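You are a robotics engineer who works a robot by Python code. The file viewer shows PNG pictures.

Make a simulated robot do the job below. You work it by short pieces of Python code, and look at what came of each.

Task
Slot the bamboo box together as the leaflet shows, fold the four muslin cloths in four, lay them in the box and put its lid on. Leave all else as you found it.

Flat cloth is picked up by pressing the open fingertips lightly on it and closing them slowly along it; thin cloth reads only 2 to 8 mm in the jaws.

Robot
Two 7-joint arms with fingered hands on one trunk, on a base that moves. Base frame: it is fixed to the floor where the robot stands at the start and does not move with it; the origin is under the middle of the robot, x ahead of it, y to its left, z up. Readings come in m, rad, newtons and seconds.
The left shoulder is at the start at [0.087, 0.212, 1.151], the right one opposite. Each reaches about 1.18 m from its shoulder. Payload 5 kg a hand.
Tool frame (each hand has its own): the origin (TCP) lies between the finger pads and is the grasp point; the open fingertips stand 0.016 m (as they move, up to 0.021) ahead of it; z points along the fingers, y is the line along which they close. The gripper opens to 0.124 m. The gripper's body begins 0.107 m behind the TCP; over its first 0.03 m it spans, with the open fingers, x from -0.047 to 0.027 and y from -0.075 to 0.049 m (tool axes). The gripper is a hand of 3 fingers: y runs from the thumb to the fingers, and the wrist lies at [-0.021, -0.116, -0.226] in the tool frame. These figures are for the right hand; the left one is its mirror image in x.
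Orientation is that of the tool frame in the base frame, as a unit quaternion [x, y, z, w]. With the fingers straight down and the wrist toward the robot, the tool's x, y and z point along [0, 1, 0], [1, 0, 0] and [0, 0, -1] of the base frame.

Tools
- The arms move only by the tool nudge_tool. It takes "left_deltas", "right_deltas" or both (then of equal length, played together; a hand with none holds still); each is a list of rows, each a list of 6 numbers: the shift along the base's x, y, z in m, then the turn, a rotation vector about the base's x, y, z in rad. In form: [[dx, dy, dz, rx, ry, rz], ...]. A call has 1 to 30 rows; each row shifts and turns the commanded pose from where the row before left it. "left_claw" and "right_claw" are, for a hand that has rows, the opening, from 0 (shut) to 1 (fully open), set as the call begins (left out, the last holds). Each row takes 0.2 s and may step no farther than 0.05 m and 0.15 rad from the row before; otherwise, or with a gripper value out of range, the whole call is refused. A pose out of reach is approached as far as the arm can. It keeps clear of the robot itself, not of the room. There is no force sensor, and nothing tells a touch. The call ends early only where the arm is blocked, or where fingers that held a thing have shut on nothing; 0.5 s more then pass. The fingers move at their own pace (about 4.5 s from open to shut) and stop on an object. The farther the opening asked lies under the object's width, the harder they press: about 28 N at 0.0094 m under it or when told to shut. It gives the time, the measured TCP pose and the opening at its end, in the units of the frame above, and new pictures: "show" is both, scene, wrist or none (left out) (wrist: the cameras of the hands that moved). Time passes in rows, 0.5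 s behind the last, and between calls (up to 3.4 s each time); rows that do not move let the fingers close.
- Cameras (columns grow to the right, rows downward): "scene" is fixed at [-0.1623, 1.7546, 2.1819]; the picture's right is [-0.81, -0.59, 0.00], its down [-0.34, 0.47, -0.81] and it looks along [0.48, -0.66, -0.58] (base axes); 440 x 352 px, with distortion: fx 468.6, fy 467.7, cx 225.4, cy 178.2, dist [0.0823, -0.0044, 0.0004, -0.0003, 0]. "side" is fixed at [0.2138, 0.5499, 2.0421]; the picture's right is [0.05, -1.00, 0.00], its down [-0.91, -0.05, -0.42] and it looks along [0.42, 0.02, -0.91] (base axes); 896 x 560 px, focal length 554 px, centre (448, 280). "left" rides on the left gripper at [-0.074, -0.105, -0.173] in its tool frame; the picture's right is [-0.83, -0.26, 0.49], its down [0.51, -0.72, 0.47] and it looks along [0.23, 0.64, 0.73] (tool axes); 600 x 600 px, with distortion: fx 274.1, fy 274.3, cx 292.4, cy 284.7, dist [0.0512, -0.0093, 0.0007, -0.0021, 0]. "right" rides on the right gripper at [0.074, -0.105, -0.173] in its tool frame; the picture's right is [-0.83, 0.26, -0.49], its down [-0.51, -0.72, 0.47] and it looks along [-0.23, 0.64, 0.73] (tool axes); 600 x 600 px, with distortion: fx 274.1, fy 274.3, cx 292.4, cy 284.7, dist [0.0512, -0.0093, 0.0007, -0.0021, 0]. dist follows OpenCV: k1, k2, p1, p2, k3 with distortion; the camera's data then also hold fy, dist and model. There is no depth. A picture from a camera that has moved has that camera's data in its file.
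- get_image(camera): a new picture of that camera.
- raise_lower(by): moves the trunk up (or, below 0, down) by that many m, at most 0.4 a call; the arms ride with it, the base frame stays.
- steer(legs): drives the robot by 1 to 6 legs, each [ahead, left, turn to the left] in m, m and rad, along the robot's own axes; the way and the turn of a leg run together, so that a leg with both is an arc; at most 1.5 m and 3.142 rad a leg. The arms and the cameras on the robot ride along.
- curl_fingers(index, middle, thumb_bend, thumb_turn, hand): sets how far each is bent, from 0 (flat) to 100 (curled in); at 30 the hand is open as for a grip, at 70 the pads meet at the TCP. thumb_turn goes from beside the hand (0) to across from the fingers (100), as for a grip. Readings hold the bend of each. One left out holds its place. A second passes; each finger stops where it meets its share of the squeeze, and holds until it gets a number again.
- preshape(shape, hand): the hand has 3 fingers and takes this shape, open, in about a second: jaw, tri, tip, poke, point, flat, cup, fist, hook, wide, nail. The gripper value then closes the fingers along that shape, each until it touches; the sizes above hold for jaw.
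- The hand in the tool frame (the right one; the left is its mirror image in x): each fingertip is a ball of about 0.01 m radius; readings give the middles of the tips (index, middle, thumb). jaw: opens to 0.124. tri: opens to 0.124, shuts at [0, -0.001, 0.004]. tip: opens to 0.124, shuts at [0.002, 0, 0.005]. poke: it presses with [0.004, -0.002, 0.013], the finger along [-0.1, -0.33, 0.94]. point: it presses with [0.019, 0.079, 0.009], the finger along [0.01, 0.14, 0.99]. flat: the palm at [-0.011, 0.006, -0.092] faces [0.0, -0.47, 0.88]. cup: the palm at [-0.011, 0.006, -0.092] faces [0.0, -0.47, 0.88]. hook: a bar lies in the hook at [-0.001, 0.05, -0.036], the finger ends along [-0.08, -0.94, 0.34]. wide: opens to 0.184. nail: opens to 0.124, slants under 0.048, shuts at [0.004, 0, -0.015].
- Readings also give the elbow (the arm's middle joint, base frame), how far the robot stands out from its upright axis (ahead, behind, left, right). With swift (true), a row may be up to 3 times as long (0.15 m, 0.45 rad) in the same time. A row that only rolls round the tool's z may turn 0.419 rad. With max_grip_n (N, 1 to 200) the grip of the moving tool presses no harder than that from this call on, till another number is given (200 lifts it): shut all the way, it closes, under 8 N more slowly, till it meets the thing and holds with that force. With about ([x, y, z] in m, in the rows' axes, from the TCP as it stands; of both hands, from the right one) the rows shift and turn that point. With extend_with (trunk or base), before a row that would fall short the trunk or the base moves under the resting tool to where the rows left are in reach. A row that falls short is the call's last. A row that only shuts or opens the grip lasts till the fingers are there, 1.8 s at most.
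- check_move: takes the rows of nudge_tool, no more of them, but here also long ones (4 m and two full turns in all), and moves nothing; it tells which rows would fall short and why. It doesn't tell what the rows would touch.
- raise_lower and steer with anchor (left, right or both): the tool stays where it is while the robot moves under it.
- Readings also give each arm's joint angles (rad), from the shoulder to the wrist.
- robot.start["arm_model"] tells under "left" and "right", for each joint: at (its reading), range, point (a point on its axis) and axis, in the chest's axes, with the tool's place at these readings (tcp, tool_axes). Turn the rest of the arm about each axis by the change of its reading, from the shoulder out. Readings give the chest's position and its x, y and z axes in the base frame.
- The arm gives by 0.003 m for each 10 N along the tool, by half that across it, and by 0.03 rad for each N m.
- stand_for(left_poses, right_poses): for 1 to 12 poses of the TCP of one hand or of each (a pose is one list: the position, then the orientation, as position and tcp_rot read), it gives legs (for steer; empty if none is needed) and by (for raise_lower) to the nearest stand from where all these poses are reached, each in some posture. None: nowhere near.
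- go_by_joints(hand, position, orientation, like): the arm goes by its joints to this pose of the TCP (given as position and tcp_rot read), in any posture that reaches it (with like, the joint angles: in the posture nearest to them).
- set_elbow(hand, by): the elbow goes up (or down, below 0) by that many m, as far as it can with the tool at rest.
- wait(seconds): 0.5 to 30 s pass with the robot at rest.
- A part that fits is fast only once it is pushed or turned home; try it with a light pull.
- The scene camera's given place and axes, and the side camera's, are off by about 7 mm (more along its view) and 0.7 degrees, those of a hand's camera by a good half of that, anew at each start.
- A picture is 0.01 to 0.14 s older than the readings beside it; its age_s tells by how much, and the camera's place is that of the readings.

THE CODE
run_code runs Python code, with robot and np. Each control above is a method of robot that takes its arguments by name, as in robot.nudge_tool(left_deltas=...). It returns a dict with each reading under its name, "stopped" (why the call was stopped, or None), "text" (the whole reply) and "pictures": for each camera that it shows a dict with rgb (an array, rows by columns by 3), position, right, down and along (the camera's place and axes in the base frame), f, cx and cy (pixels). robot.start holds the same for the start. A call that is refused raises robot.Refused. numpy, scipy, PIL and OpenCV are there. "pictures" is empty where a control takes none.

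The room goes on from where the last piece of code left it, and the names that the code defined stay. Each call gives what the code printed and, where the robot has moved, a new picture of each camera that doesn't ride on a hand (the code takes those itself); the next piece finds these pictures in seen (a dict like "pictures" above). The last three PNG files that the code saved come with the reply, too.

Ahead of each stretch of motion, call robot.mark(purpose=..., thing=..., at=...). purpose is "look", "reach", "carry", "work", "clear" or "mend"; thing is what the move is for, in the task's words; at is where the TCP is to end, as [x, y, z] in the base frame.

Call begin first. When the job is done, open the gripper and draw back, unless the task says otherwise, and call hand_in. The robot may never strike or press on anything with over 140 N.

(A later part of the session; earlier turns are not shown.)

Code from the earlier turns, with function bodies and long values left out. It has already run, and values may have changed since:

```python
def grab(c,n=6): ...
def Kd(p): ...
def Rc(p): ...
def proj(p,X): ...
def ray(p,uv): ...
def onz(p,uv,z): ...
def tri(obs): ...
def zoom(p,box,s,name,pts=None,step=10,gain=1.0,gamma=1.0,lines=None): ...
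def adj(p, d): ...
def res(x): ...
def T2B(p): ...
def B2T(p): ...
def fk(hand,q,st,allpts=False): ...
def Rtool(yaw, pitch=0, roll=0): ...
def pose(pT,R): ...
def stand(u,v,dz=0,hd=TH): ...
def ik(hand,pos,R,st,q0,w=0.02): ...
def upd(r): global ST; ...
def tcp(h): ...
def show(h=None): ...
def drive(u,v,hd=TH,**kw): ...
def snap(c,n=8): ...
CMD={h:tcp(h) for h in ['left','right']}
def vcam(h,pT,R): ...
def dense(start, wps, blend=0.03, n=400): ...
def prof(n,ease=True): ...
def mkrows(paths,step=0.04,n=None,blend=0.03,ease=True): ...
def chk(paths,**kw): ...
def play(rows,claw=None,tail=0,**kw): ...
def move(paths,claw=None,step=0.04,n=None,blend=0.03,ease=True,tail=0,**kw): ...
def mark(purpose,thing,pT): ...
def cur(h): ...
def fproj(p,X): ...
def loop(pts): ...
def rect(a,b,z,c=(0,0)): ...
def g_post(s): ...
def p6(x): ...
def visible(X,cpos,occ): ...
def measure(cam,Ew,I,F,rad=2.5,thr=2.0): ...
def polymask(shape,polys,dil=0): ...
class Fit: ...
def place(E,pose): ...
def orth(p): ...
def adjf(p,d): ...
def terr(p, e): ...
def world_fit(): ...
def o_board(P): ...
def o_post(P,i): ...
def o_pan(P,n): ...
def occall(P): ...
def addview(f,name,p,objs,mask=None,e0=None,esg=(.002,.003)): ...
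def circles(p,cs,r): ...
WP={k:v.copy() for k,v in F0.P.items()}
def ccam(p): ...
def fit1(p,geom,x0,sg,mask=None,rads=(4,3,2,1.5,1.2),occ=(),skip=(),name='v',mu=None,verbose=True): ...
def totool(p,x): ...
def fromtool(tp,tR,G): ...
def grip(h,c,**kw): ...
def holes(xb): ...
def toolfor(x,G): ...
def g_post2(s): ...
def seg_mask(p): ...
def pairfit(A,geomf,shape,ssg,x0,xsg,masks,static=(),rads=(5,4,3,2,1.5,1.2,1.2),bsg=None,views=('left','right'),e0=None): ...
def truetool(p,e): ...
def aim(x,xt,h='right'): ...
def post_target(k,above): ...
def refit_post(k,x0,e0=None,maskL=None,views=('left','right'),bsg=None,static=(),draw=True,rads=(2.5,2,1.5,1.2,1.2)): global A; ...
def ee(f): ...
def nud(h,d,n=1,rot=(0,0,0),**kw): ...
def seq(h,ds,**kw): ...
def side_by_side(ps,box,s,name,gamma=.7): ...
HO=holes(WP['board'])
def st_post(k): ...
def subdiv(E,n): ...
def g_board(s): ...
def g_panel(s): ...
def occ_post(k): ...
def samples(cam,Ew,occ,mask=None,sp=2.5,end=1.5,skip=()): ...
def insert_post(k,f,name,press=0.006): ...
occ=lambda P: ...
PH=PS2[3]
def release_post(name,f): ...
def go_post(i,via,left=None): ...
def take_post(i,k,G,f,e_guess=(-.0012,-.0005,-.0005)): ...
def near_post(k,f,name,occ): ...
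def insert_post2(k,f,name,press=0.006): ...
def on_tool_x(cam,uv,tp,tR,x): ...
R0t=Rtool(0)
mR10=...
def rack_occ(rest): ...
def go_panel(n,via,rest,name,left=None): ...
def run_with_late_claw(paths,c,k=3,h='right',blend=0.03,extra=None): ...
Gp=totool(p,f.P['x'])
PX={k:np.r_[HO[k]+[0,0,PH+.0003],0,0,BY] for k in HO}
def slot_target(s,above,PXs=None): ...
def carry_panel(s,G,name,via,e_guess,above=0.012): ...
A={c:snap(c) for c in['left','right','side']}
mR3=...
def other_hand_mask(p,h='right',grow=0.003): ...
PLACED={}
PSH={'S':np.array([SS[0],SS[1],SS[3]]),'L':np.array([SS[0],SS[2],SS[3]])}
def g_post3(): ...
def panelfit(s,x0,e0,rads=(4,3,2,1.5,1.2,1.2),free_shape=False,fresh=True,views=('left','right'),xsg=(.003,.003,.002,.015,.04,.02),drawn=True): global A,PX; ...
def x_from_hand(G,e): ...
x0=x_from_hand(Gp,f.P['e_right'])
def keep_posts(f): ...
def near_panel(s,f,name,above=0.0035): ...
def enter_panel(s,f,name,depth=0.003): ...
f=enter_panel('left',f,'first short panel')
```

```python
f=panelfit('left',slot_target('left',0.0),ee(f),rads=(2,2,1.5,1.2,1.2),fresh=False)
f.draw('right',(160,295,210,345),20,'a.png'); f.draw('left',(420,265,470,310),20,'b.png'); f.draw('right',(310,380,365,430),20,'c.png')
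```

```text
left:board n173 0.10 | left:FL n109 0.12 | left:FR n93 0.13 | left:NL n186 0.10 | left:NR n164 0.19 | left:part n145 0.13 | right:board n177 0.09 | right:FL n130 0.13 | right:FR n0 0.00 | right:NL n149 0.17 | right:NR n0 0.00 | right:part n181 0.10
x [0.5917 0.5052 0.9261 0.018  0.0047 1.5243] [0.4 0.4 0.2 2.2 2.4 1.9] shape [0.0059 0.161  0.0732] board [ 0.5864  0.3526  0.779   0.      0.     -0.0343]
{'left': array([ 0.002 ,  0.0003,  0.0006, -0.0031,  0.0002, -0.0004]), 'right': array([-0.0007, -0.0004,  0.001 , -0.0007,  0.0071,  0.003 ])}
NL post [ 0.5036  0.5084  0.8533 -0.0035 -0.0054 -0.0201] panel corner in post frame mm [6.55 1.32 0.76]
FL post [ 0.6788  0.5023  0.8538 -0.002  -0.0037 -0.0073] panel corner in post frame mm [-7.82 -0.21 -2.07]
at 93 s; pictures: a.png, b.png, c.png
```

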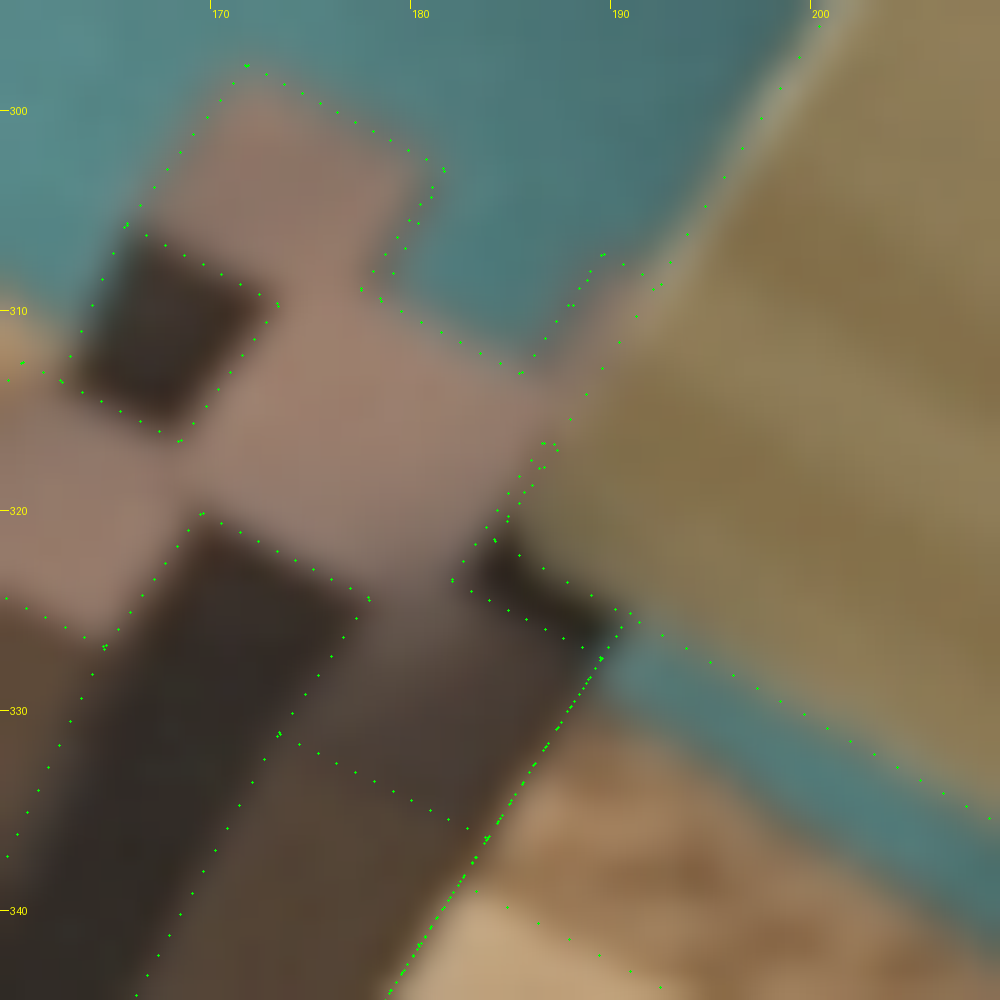

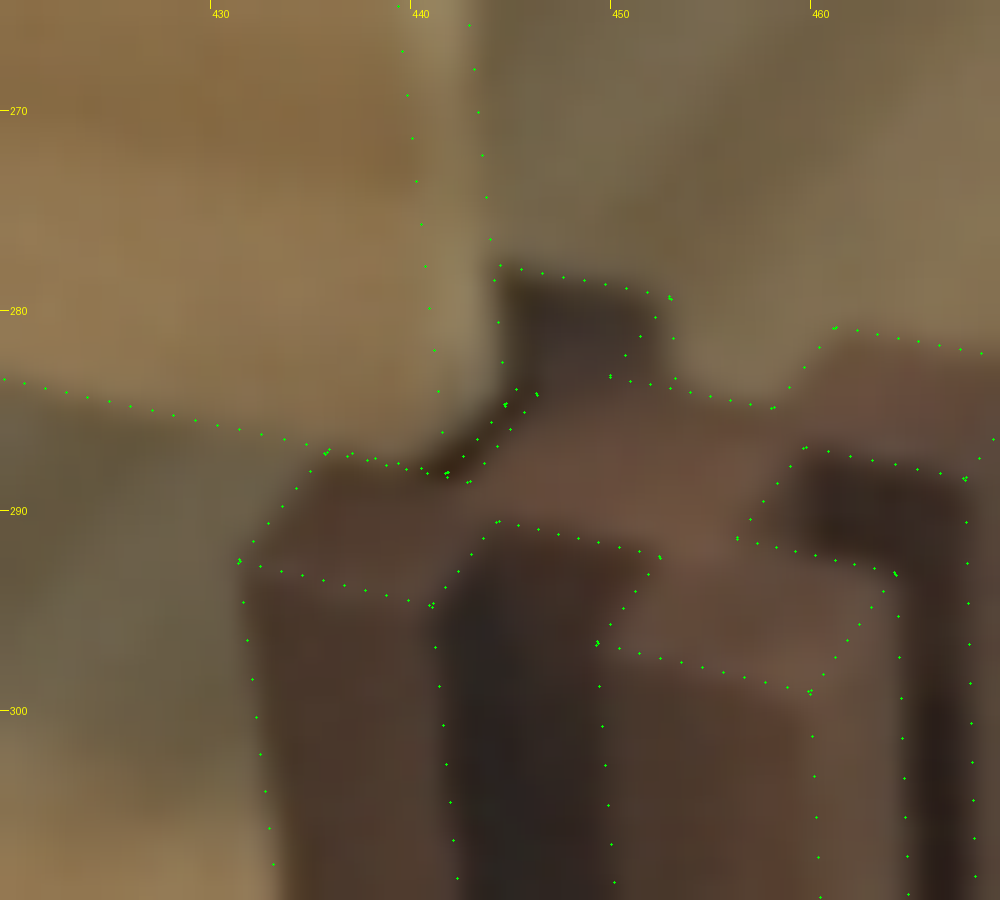

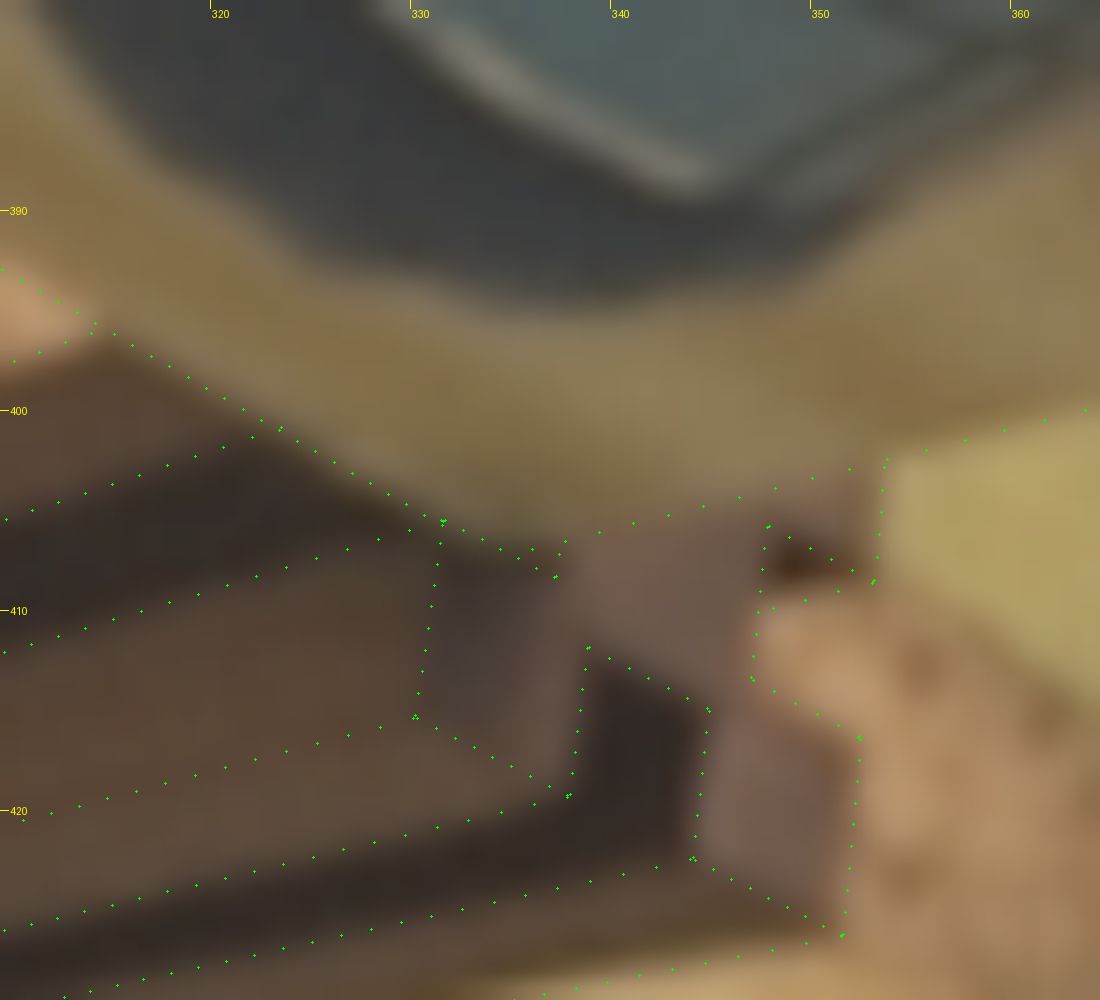

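```python
keep_posts(f)
mark('work','first short panel',cur('right')[0]-[0,0,.07])
seq('right',[(0,0,.003),(.0003,-.0007,0,0,0,.011),(0,0,0),(0,0,-.0025),(0,0,-.0025)])
def x_now(fprev,Aprev_right):
    G=totool(dict(tp=truetool(Aprev_right,fprev.P['e_right'])[0],tR=truetool(Aprev_right,fprev.P['e_right'])[1]),fprev.P['x'])
    tp,tR=tcp('right'); return fromtool(*truetool(dict(tp=tp,tR=tR),fprev.P['e_right']),G)
f=panelfit('left',x_now(f,A['right']),ee(f),rads=(2,2,1.5,1.2,1.2))
f.draw('right',(120,250,420,450),4,'a.png'); f.draw('left',(290,180,490,370),6,'b.png')
```

```text
right uvz [0.5898 0.5037 0.9076] meas-cmd mm [ 0.3 -1.2  0.4] deg [ 0.06  0.24 -0.04] gap 0.0029 t 94.2
left:board n178 0.12 | left:FL n114 0.13 | left:FR n92 0.12 | left:NL n188 0.13 | left:NR n166 0.22 | left:part n140 0.14 | right:board n175 0.08 | right:FL n128 0.13 | right:FR n0 0.00 | right:NL n157 0.12 | right:NR n0 0.00 | right:part n179 0.11
x [ 0.5913  0.5042  0.9214  0.0053 -0.0104  1.5299] [0.4 0.4 0.2 2.4 2.4 2. ] shape [0.0059 0.161  0.0732] board [ 0.5864  0.3529  0.779   0.      0.     -0.035 ]
{'left': array([ 0.0019,  0.0007,  0.0007, -0.0033,  0.0008, -0.0001]), 'right': array([-0.0009, -0.0001,  0.0008, -0.0004,  0.0042,  0.0015])}
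NL post [ 0.5032  0.5084  0.8533 -0.0042 -0.004  -0.0222] panel corner in post frame mm [ 7.87 -0.02 -5.38]
FL post [ 0.6789  0.5021  0.8538 -0.0012 -0.0062 -0.0167] panel corner in post frame mm [-6.94 -0.6  -5.27]
at 94 s; pictures: scene, side, a.png, b.png
```

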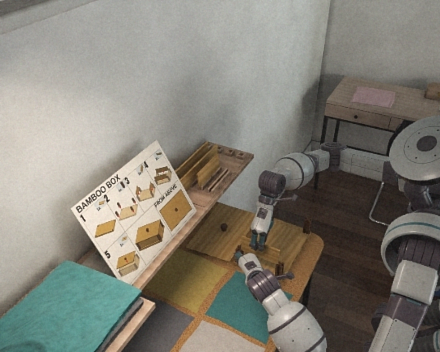

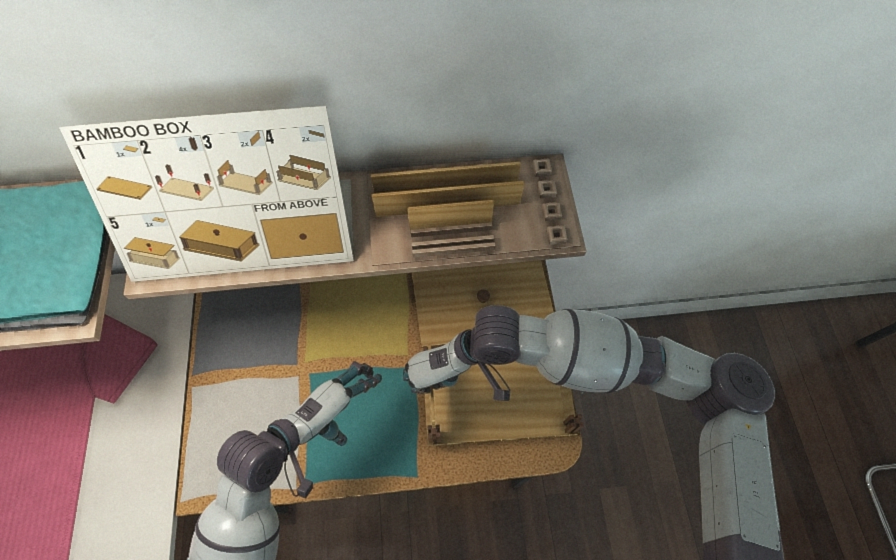

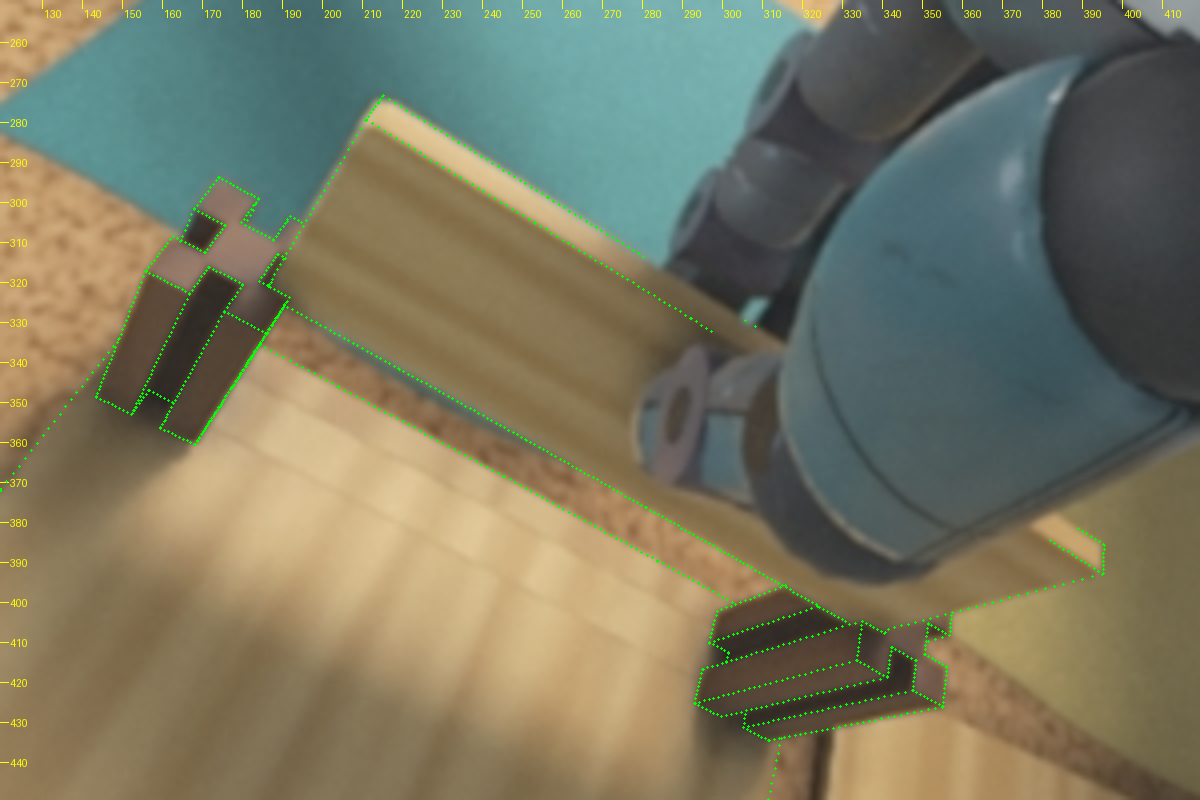

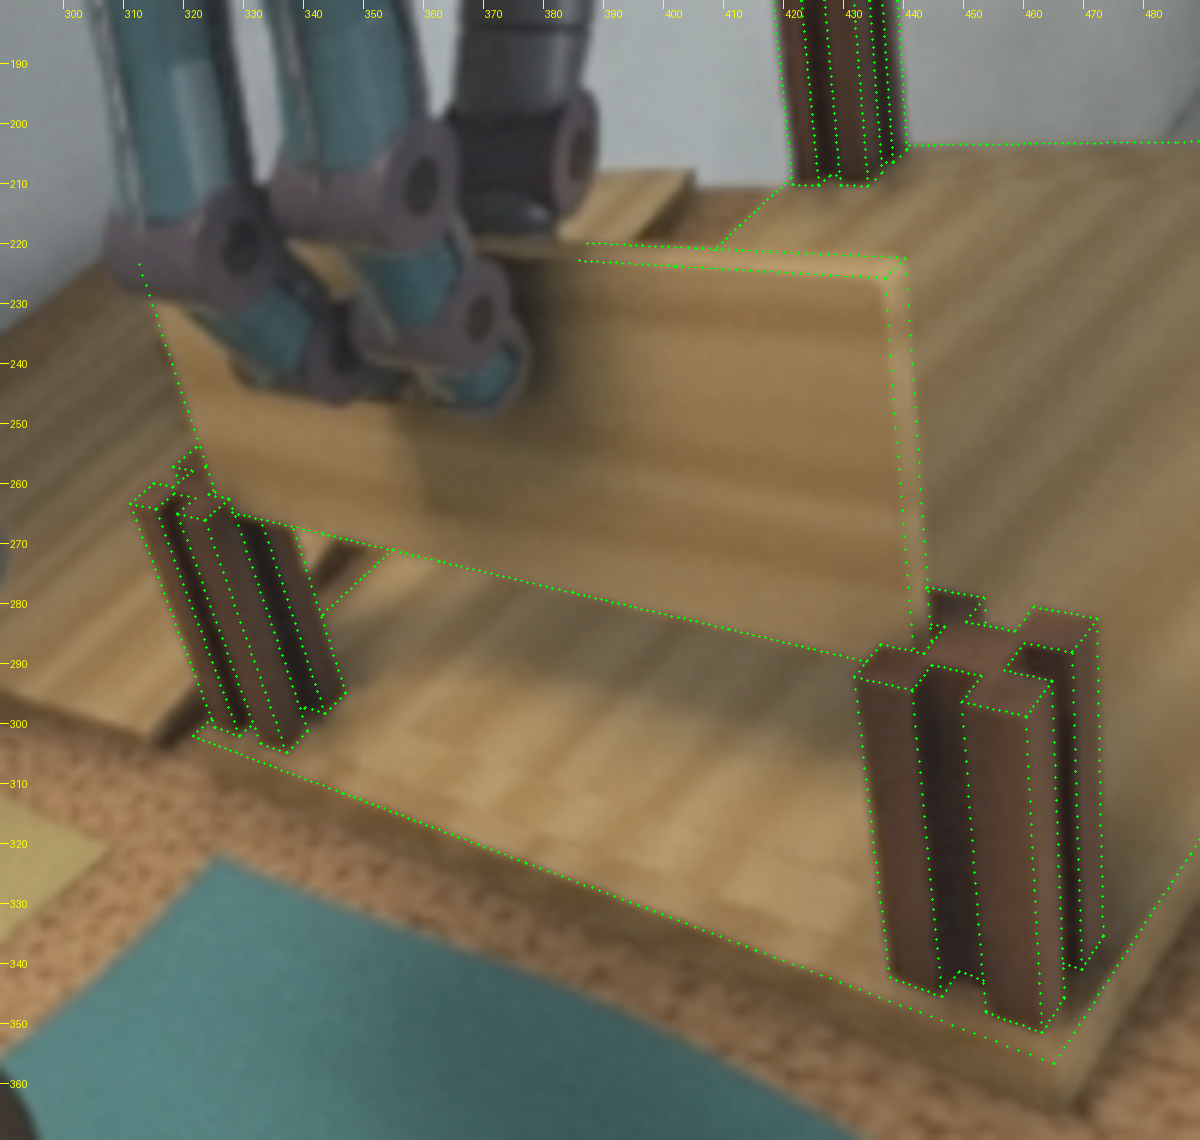

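```python
def slide_panel(s,f,name):
    keep_posts(f)
    xt=slot_target(s,-PH+0.002); w=aim(f.P['x'],xt); mark('work',name,w[0]-[0,0,.002])
    move({'right':[w]},step=0.012)
    give=tcp('right')[0][2]-CMD['right'][0][2]
    if give<0.002: seq('right',[(0,0,-.003),(0,0,-.004)])
    return panelfit(s,x_now(f,A['right']),ee(f),rads=(2,2,1.5,1.2,1.2))
f=slide_panel('left',f,'first short panel')
f.draw('right',(100,200,450,450),4,'a.png'); f.draw('left',(290,200,490,370),6,'b.png')
```

```text
right uvz [0.5889 0.5046 0.841 ] meas-cmd mm [-0.4 -1.1  1. ] deg [0.05 0.09 0.12] gap 0.0031 t 96.2
right uvz [0.5897 0.5048 0.8386] meas-cmd mm [ 0.5 -0.9  5.6] deg [ 0.15 -0.15  0.12] gap 0.0032 t 96.8
left:board n174 0.13 | left:FL n74 0.12 | left:FR n92 0.13 | left:NL n190 0.10 | left:NR n163 0.20 | left:part n72 0.19 | right:board n113 0.09 | right:FL n181 0.13 | right:FR n0 0.00 | right:NL n171 0.28 | right:NR n0 0.00 | right:part n143 0.07
x [ 0.5925  0.5052  0.8527  0.0016 -0.0012  1.5359] [0.5 0.4 0.3 2.8 3.6 2.5] shape [0.0059 0.161  0.0732] board [ 0.5864  0.353   0.779   0.      0.     -0.0346]
{'left': array([ 0.0017,  0.0003,  0.0006, -0.0032,  0.0013,  0.0003]), 'right': array([-0.001 , -0.0002,  0.0011,  0.0018,  0.0039,  0.0004])}
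NL post [ 0.5033  0.5084  0.8533 -0.0039 -0.0035 -0.0523] panel corner in post frame mm [  8.53   0.53 -73.73]
FL post [ 0.6785  0.502   0.8539 -0.0002 -0.0066  0.0109] panel corner in post frame mm [ -6.01   0.6  -74.35]
at 97 s; pictures: scene, side, a.png, b.png
```

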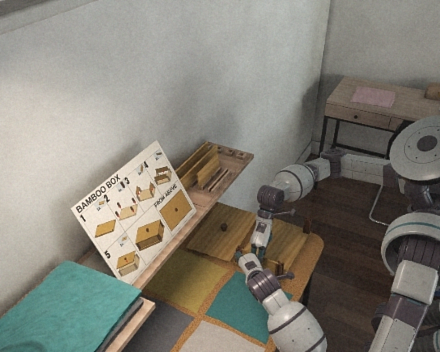

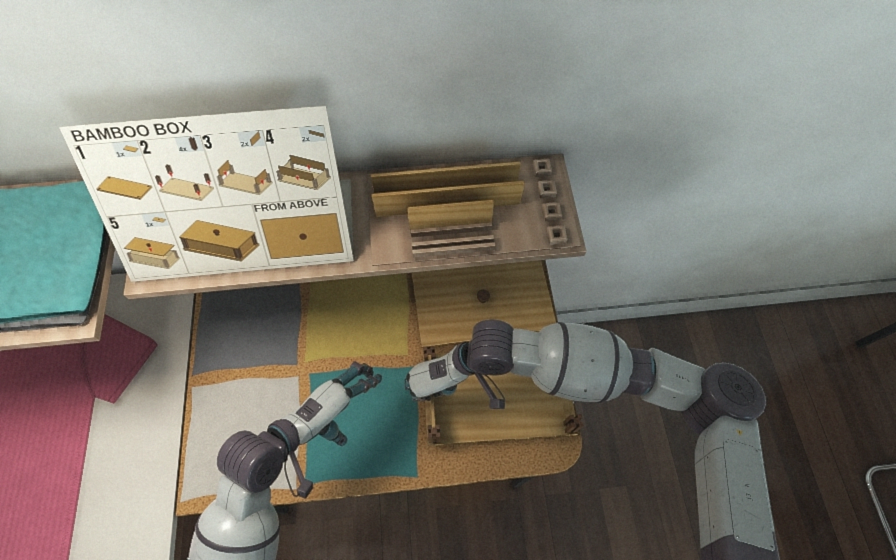

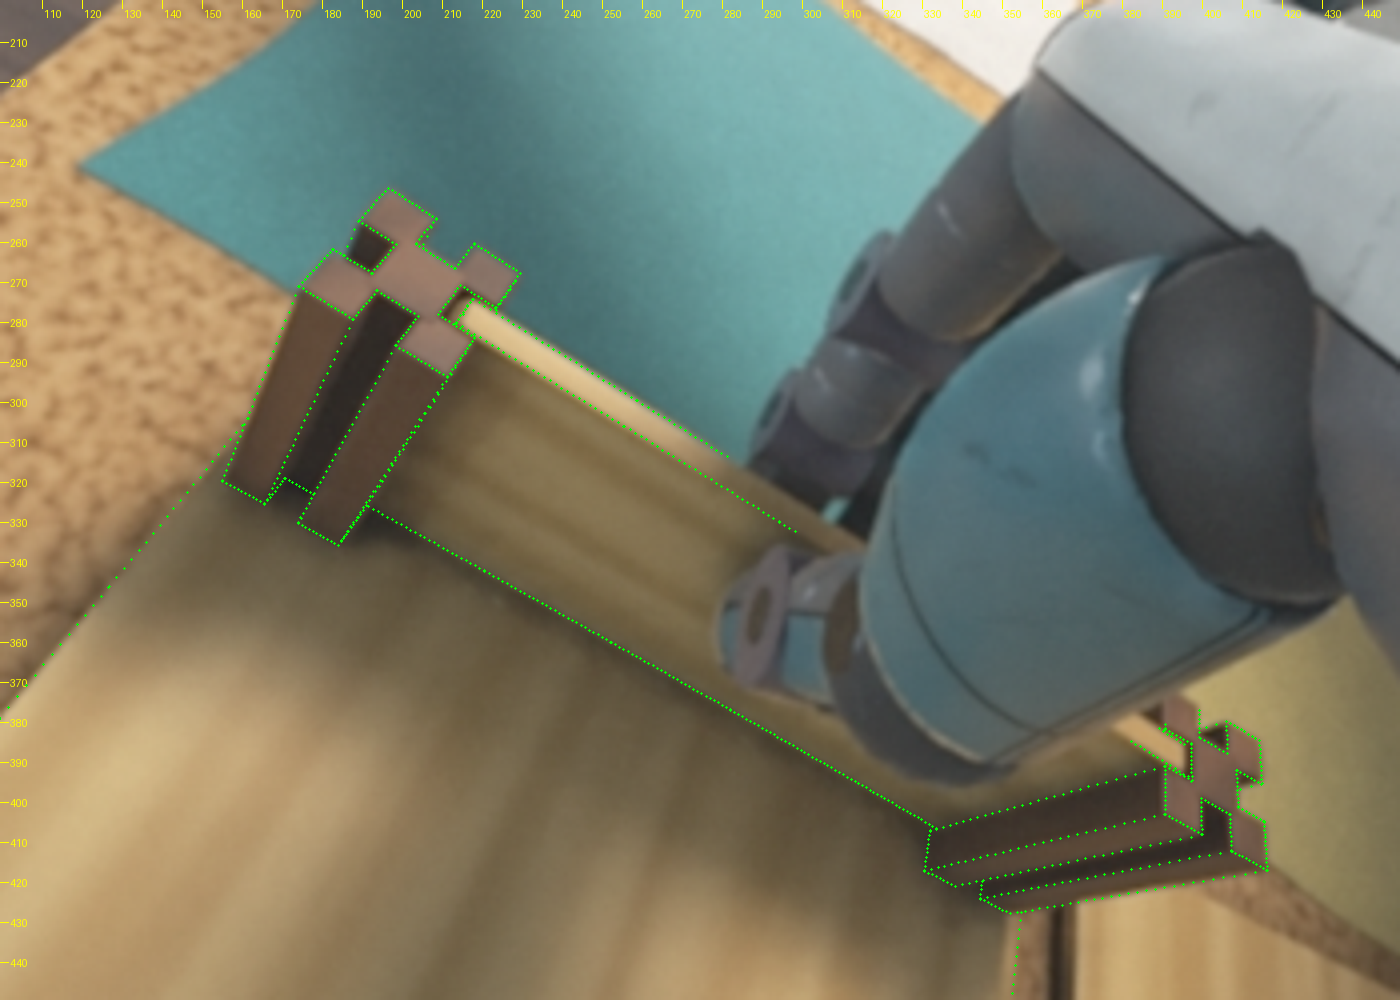

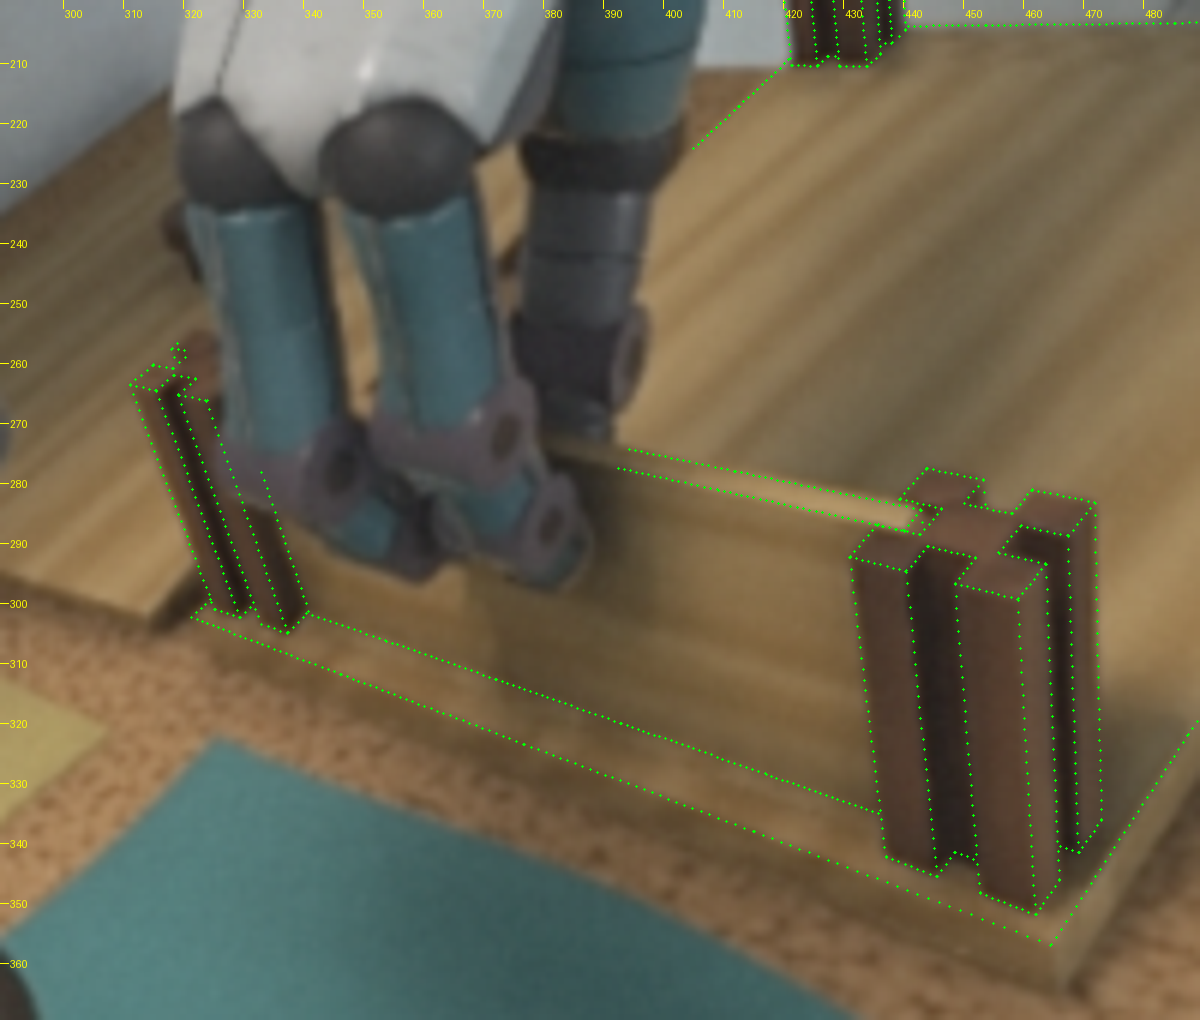

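```python
keep_posts(f)
seq('right',[(0,-.0004,-.004),(0,0,-.004)])
give=tcp('right')[0][2]-CMD['right'][0][2]-0.0005
seq('right',[(0,0,give/2)]*2+[(0,0,.002),(0,0,.002)])
f2=panelfit('left',f.P['x']+[0,0,.002,0,0,0],ee(f),rads=(3,2,1.5,1.2,1.2))
f2.draw('left',(290,200,490,370),6,'b.png')
```

```text
right uvz [0.5897 0.5051 0.836 ] meas-cmd mm [ 0.5 -0.2 11. ] deg [ 0.25 -0.27  0.12] gap 0.0023 t 97.7
right uvz [0.5898 0.5041 0.8402] meas-cmd mm [ 0.6 -1.2  0.7] deg [ 0.04 -0.03  0.12] gap 0.002 t 98.7
left:board n170 0.13 | left:FL n77 0.13 | left:FR n95 0.13 | left:NL n196 0.12 | left:NR n164 0.20 | left:part n68 0.28 | right:board n115 0.09 | right:FL n173 0.11 | right:FR n0 0.00 | right:NL n170 0.25 | right:NR n0 0.00 | right:part n144 0.06
x [ 0.592   0.5047  0.8549 -0.0083  0.0005  1.5326] [0.5 0.4 0.3 3.  3.7 2.8] shape [0.0059 0.161  0.0732] board [ 0.5862  0.3534  0.779   0.      0.     -0.0342]
{'left': array([ 0.001 ,  0.0003, -0.0014, -0.0062, -0.0017,  0.0019]), 'right': array([-0.0015, -0.0008,  0.0009, -0.0009,  0.0035,  0.002 ])}
NL post [ 0.5029  0.5086  0.8547 -0.004  -0.0079 -0.0575] panel corner in post frame mm [  8.56  -0.44 -73.45]
FL post [ 0.6789  0.5013  0.8535 -0.0003 -0.006   0.018 ] panel corner in post frame mm [ -6.46   0.01 -71.32]
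at 99 s; pictures: scene, side, b.png
```

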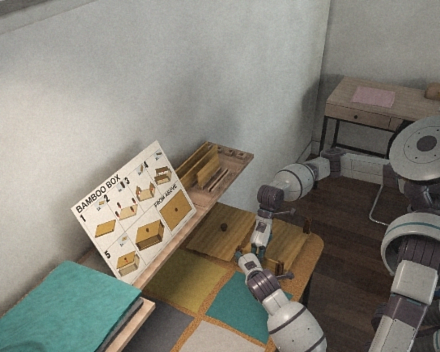

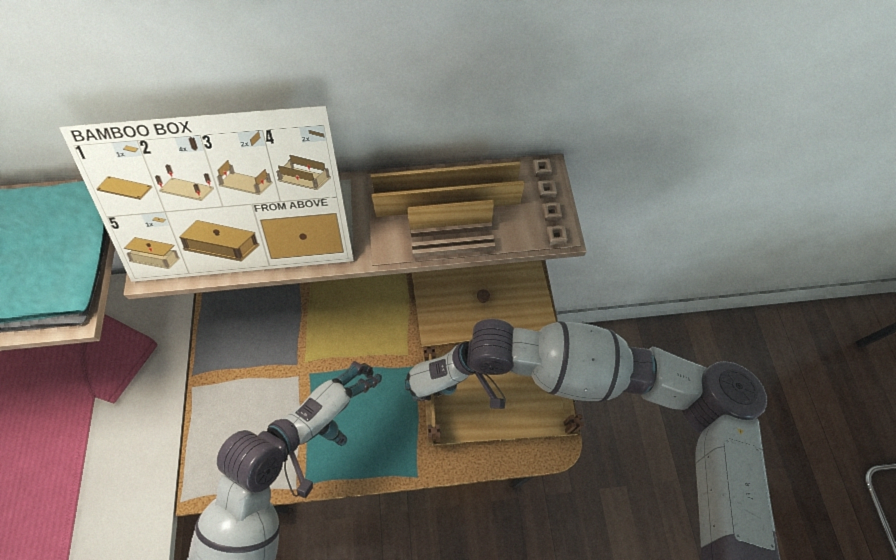

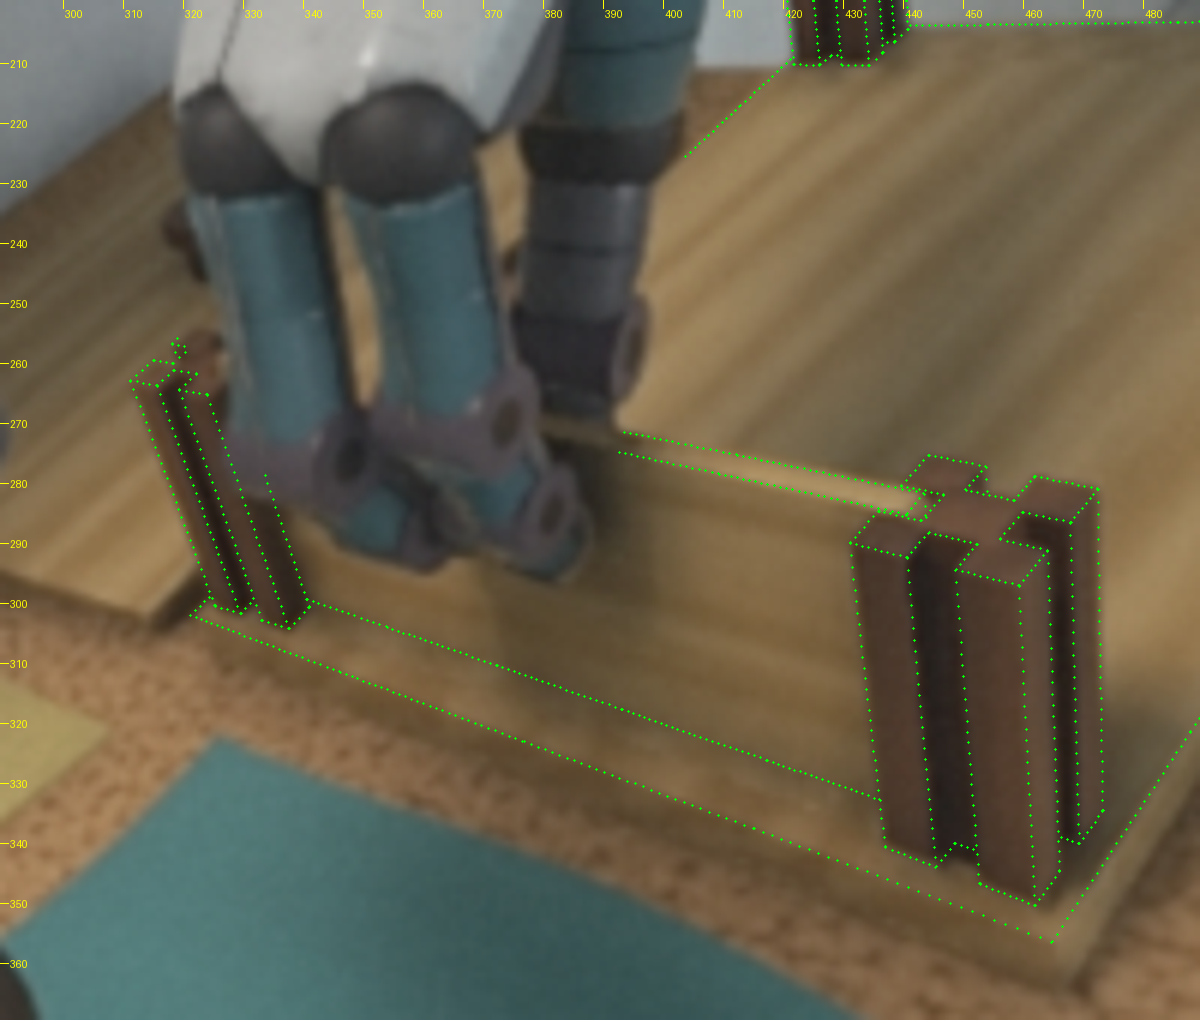

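```python
mark('work','first short panel',cur('right')[0]-[0,0,.005])
seq('right',[(0,0,-.003),(0,0,-.003)])
mark('clear','first short panel',cur('right')[0]+[0,0,.06])
grip('right',0.020/0.124)
f2=panelfit('left',f.P['x'],ee(f),rads=(2,2,1.5,1.2,1.2))
f2.draw('left',(290,200,490,370),6,'b.png')
```

```text
right uvz [0.5897 0.5043 0.8368] meas-cmd mm [ 0.5 -1.   3.3] deg [ 0.04 -0.14  0.12] gap 0.002 t 99.4
right uvz [0.5898 0.5041 0.8348] meas-cmd mm [ 0.6 -1.2  1.3] deg [ 0.04 -0.03  0.12] gap 0.0221 t 100.8
left:board n169 0.14 | left:FL n52 0.13 | left:FR n92 0.13 | left:NL n192 0.10 | left:NR n166 0.21 | left:part n62 0.20 | right:board n113 0.08 | right:FL n179 0.15 | right:FR n0 0.00 | right:NL n187 0.27 | right:NR n0 0.00 | right:part n113 0.06
x [ 0.5925  0.5048  0.8529 -0.0024 -0.0008  1.5316] [0.5 0.4 0.3 2.7 3.6 2.6] shape [0.0059 0.161  0.0732] board [ 0.5863  0.3526  0.779   0.      0.     -0.0348]
{'left': array([ 0.0009,  0.0005,  0.0007, -0.0027,  0.0003,  0.0018]), 'right': array([-0.0014, -0.0001,  0.001 ,  0.0026,  0.0022,  0.0016])}
NL post [ 0.5032  0.5085  0.8534 -0.0068 -0.0034 -0.0559] panel corner in post frame mm [  8.74   0.42 -73.83]
FL post [ 0.6786  0.5019  0.854  -0.001  -0.0058  0.0163] panel corner in post frame mm [ -5.98  -0.19 -74.1 ]
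at 101 s; pictures: scene, side, b.png
```

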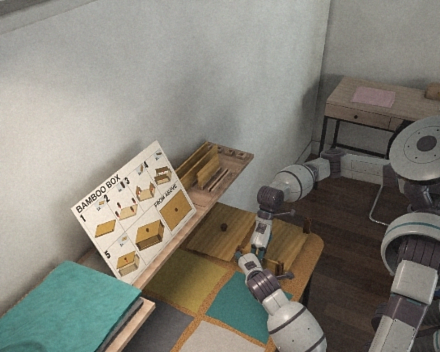

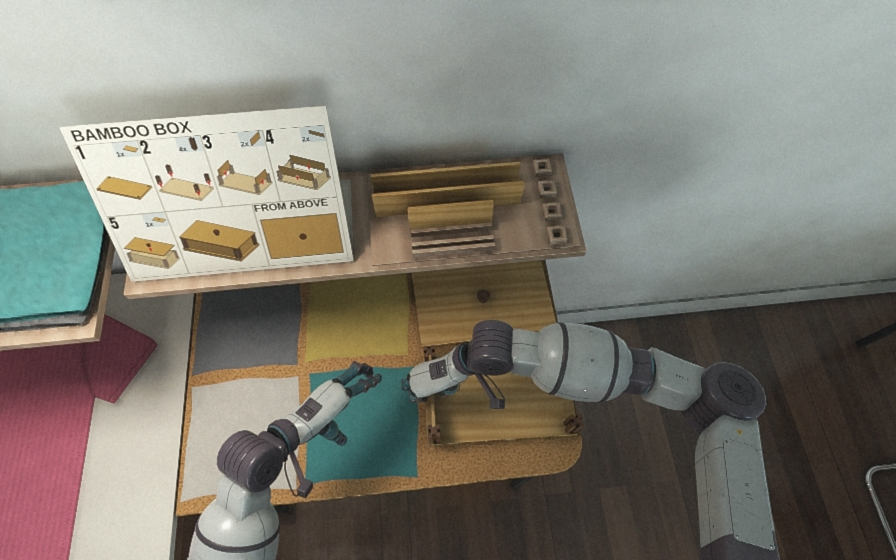

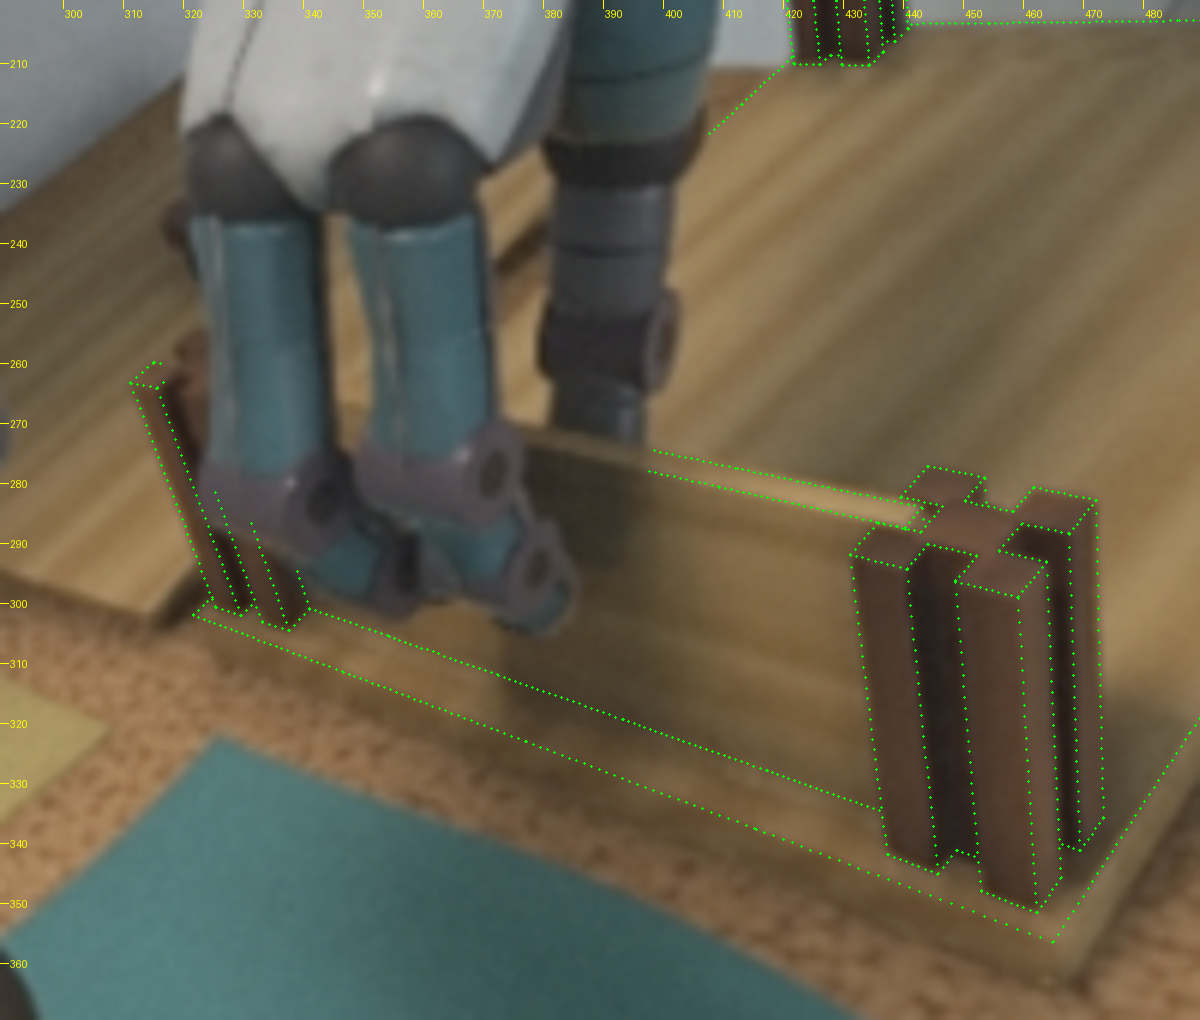

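```python
keep_posts(f2); PLACED['left']=f2.P['x'].copy()
def fetch_panel(n,via,rest,name,left=None):
    g=np.array([WP[n][0]+0.0002,0.4392,1.159]); p0,R0=cur('right')
    paths={'right':[(p0+[0,0,0.07],R0)]+via+[((g[0]-0.025,g[1]-0.005,1.225),R0t),((g[0]-.001,g[1],1.215),R0t),((g[0]-.001,g[1],1.19),R0t)]}
    if left: paths['left']=[left]
    rows=mkrows(paths,blend=0.03)
    r=robot.check_move(**{h+'_deltas':v.tolist() for h,v in rows.items()})
    assert 'every row' in r['text'],r['text']
    down=np.array([[0,0,-.008,0,0,0],[0,0,-.012,0,0,0],[0,0,-.008,0,0,0],np.r_[T2B([.001,0,-.003]),0,0,0]])
    rows={h:np.r_[v,down if h=='right' else down*0] for h,v in rows.items()}
    mark('reach',name,g); play(rows)
    geo=g_panel(PSH[n[0]])
    p=snap('right'); f=fit1(p,geo,WP[n]+[0,0,WP['sz'][0],0,0,0],[.002,.002,.001,.003,.01,.005],mR10,occ=rack_occ(rest),rads=(2,1.5,1.2,1.2))
    c=totool(p,f.P['x'])[0]; print('panel top in tool',c)
    assert abs(c[1])<0.003
    grip('right',0.0); p=snap('right')
    f=fit1(p,geo,f.P['x'],[.002,.001,.001,.005,.04,.02],mR3,occ=rack_occ(rest),rads=(2,2,1.5,1.2,1.2)); print(f.P['x'])
    f.draw('v',(50,150,500,480),3,'a.png')
    return totool(p,f.P['x'])
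Gp=fetch_panel('S2',[((0.66,0.47,1.17),Rtool(45))],['L1','L2'],'second short panel')
```

```text
right uvz [0.8482 0.4376 1.1605] meas-cmd mm [-0.2 -1.6  1.5] deg [-0.   -0.    0.21] gap 0.0216 t 106.0
v n85 0.32
panel top in tool [-0.0011 -0.0007 -0.0106]
right uvz [0.8487 0.4375 1.1603] meas-cmd mm [ 0.3 -1.7  1.3] deg [-0.   -0.    0.29] gap 0.0009 t 107.9
v n123 0.17
[ 0.8458  0.4363  1.1717 -0.0036 -0.0317 -0.0057]
at 108 s; pictures: scene, side, a.png
```

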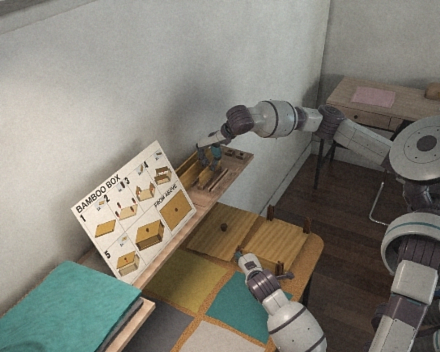

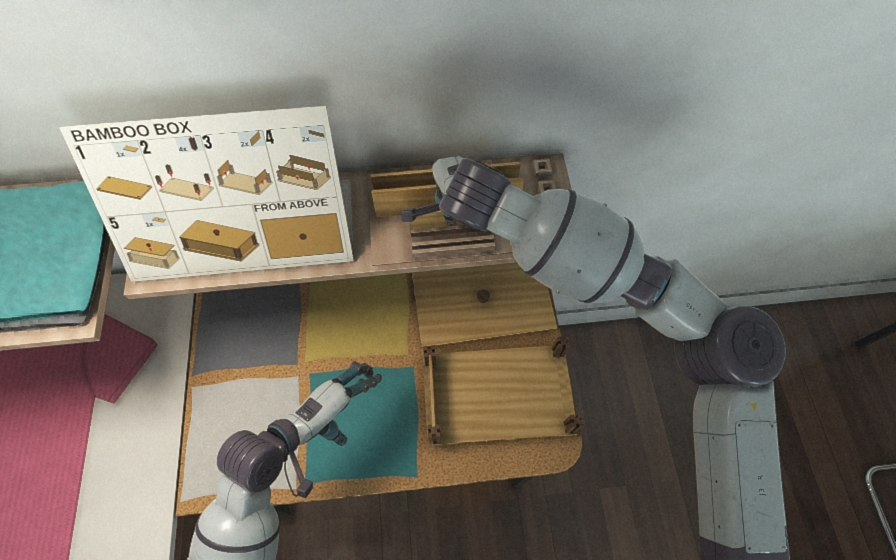

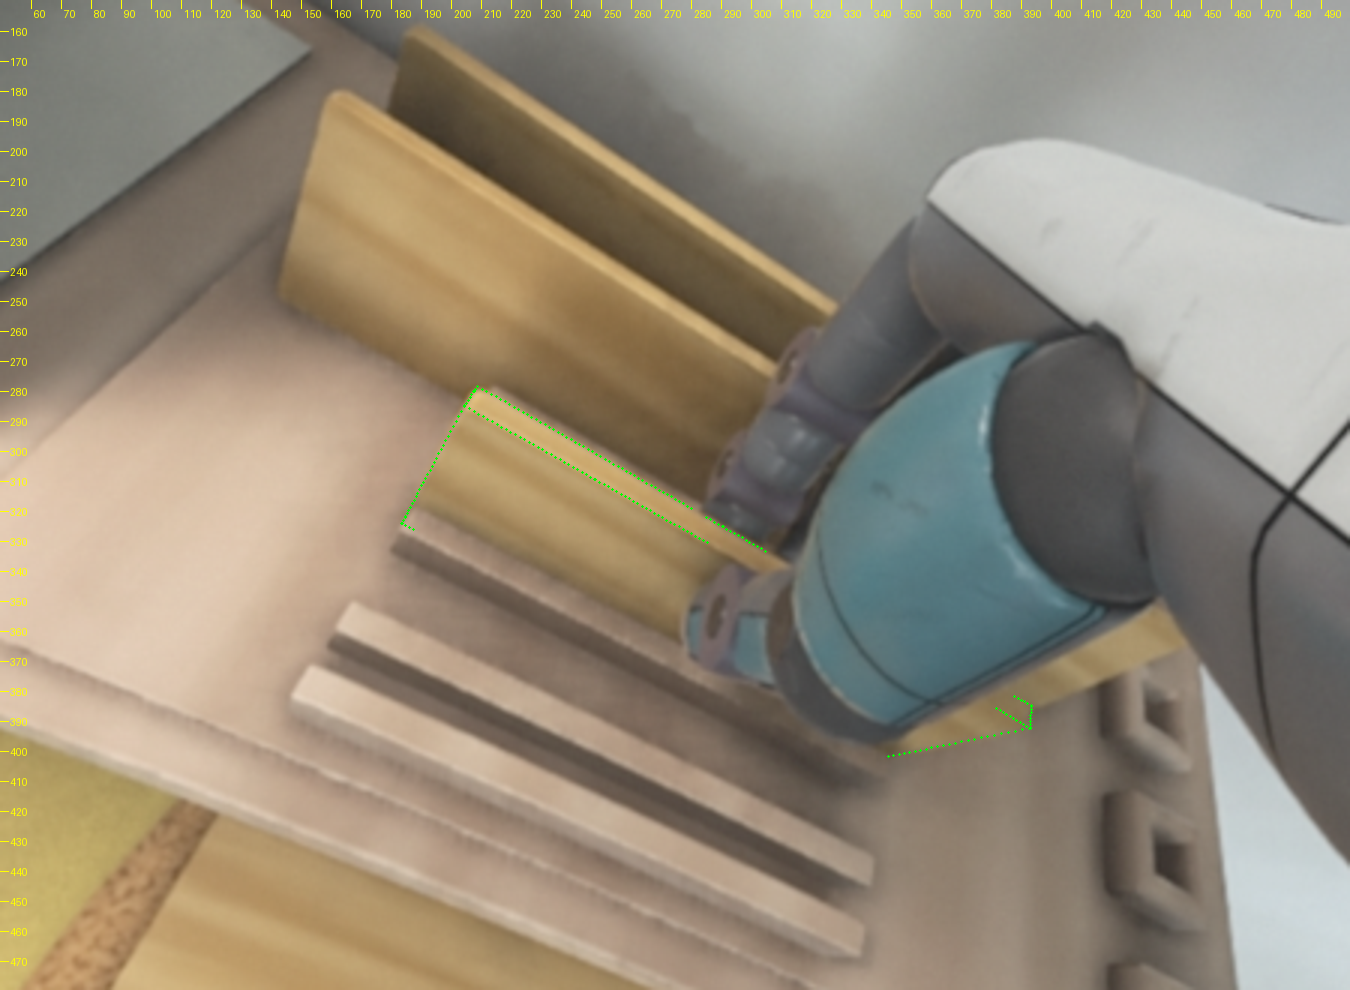

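```python
x=fromtool(*tcp('right'),Gp); x[4]*=0.4; Gp2=totool(dict(tp=tcp('right')[0],tR=tcp('right')[1]),x)
xt=carry_panel('right',Gp2,'second short panel',[((0.72,0.41,1.21),Rtool(15)),((0.59,0.22,1.08),None)],(-.0005,0,.001),above=0.010)
A={c:snap(c) for c in['left','right']}
EP={'left':np.array([.0015,.0004,.0007,-.003,.001,0]),'right':np.array([-.0008,.0005,.001,.005,.005,0])}
g=fit1(A['right'],g_panel(PSH['S']),fromtool(*tcp('right'),Gp),[.001,.001,.0007,.03,.03,.02],mR3,rads=(3,3,2,1.5,1.2)); Gp=totool(A['right'],g.P['x'])
f=panelfit('right',x_from_hand(Gp,EP['right']),EP,rads=(2.5,2,2,1.5,1.2,1.2),fresh=False)
f.draw('right',(120,250,420,450),4,'a.png'); f.draw('left',(390,70,600,240),6,'b.png')
```

```text
right uvz [0.58   0.2009 0.925 ] meas-cmd mm [-0.4 -1.8  1.5] deg [ 0.07  0.18 -0.14] gap 0.0016 t 113.2
v n167 0.14
left:board n196 0.11 | left:FL n101 0.11 | left:FR n92 0.14 | left:NL n192 0.11 | left:NR n169 0.27 | left:part n161 0.23 | right:board n133 0.09 | right:FL n0 0.00 | right:FR n125 0.11 | right:NL n83 0.18 | right:NR n146 0.20 | right:part n165 0.11
x [ 0.5812  0.1965  0.9368  0.053  -0.0259  1.5144] [0.4 0.5 0.2 2.8 2.6 2.1] shape [0.0059 0.161  0.0732] board [ 0.5863  0.3526  0.779   0.      0.     -0.0345]
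{'left': array([ 0.0015,  0.0004,  0.0007, -0.0025,  0.0006,  0.0005]), 'right': array([0.0003, 0.0008, 0.0015, 0.004 , 0.0057, 0.0015])}
NR post [ 0.4928  0.203   0.853  -0.0005 -0.0017 -0.0189] panel corner in post frame mm [ 6.81  1.9  12.22]
FR post [ 0.6688  0.197   0.8533 -0.0003 -0.0004 -0.0508] panel corner in post frame mm [-8.37 -1.63  8.88]
at 113 s; pictures: scene, side, a.png, b.png
```

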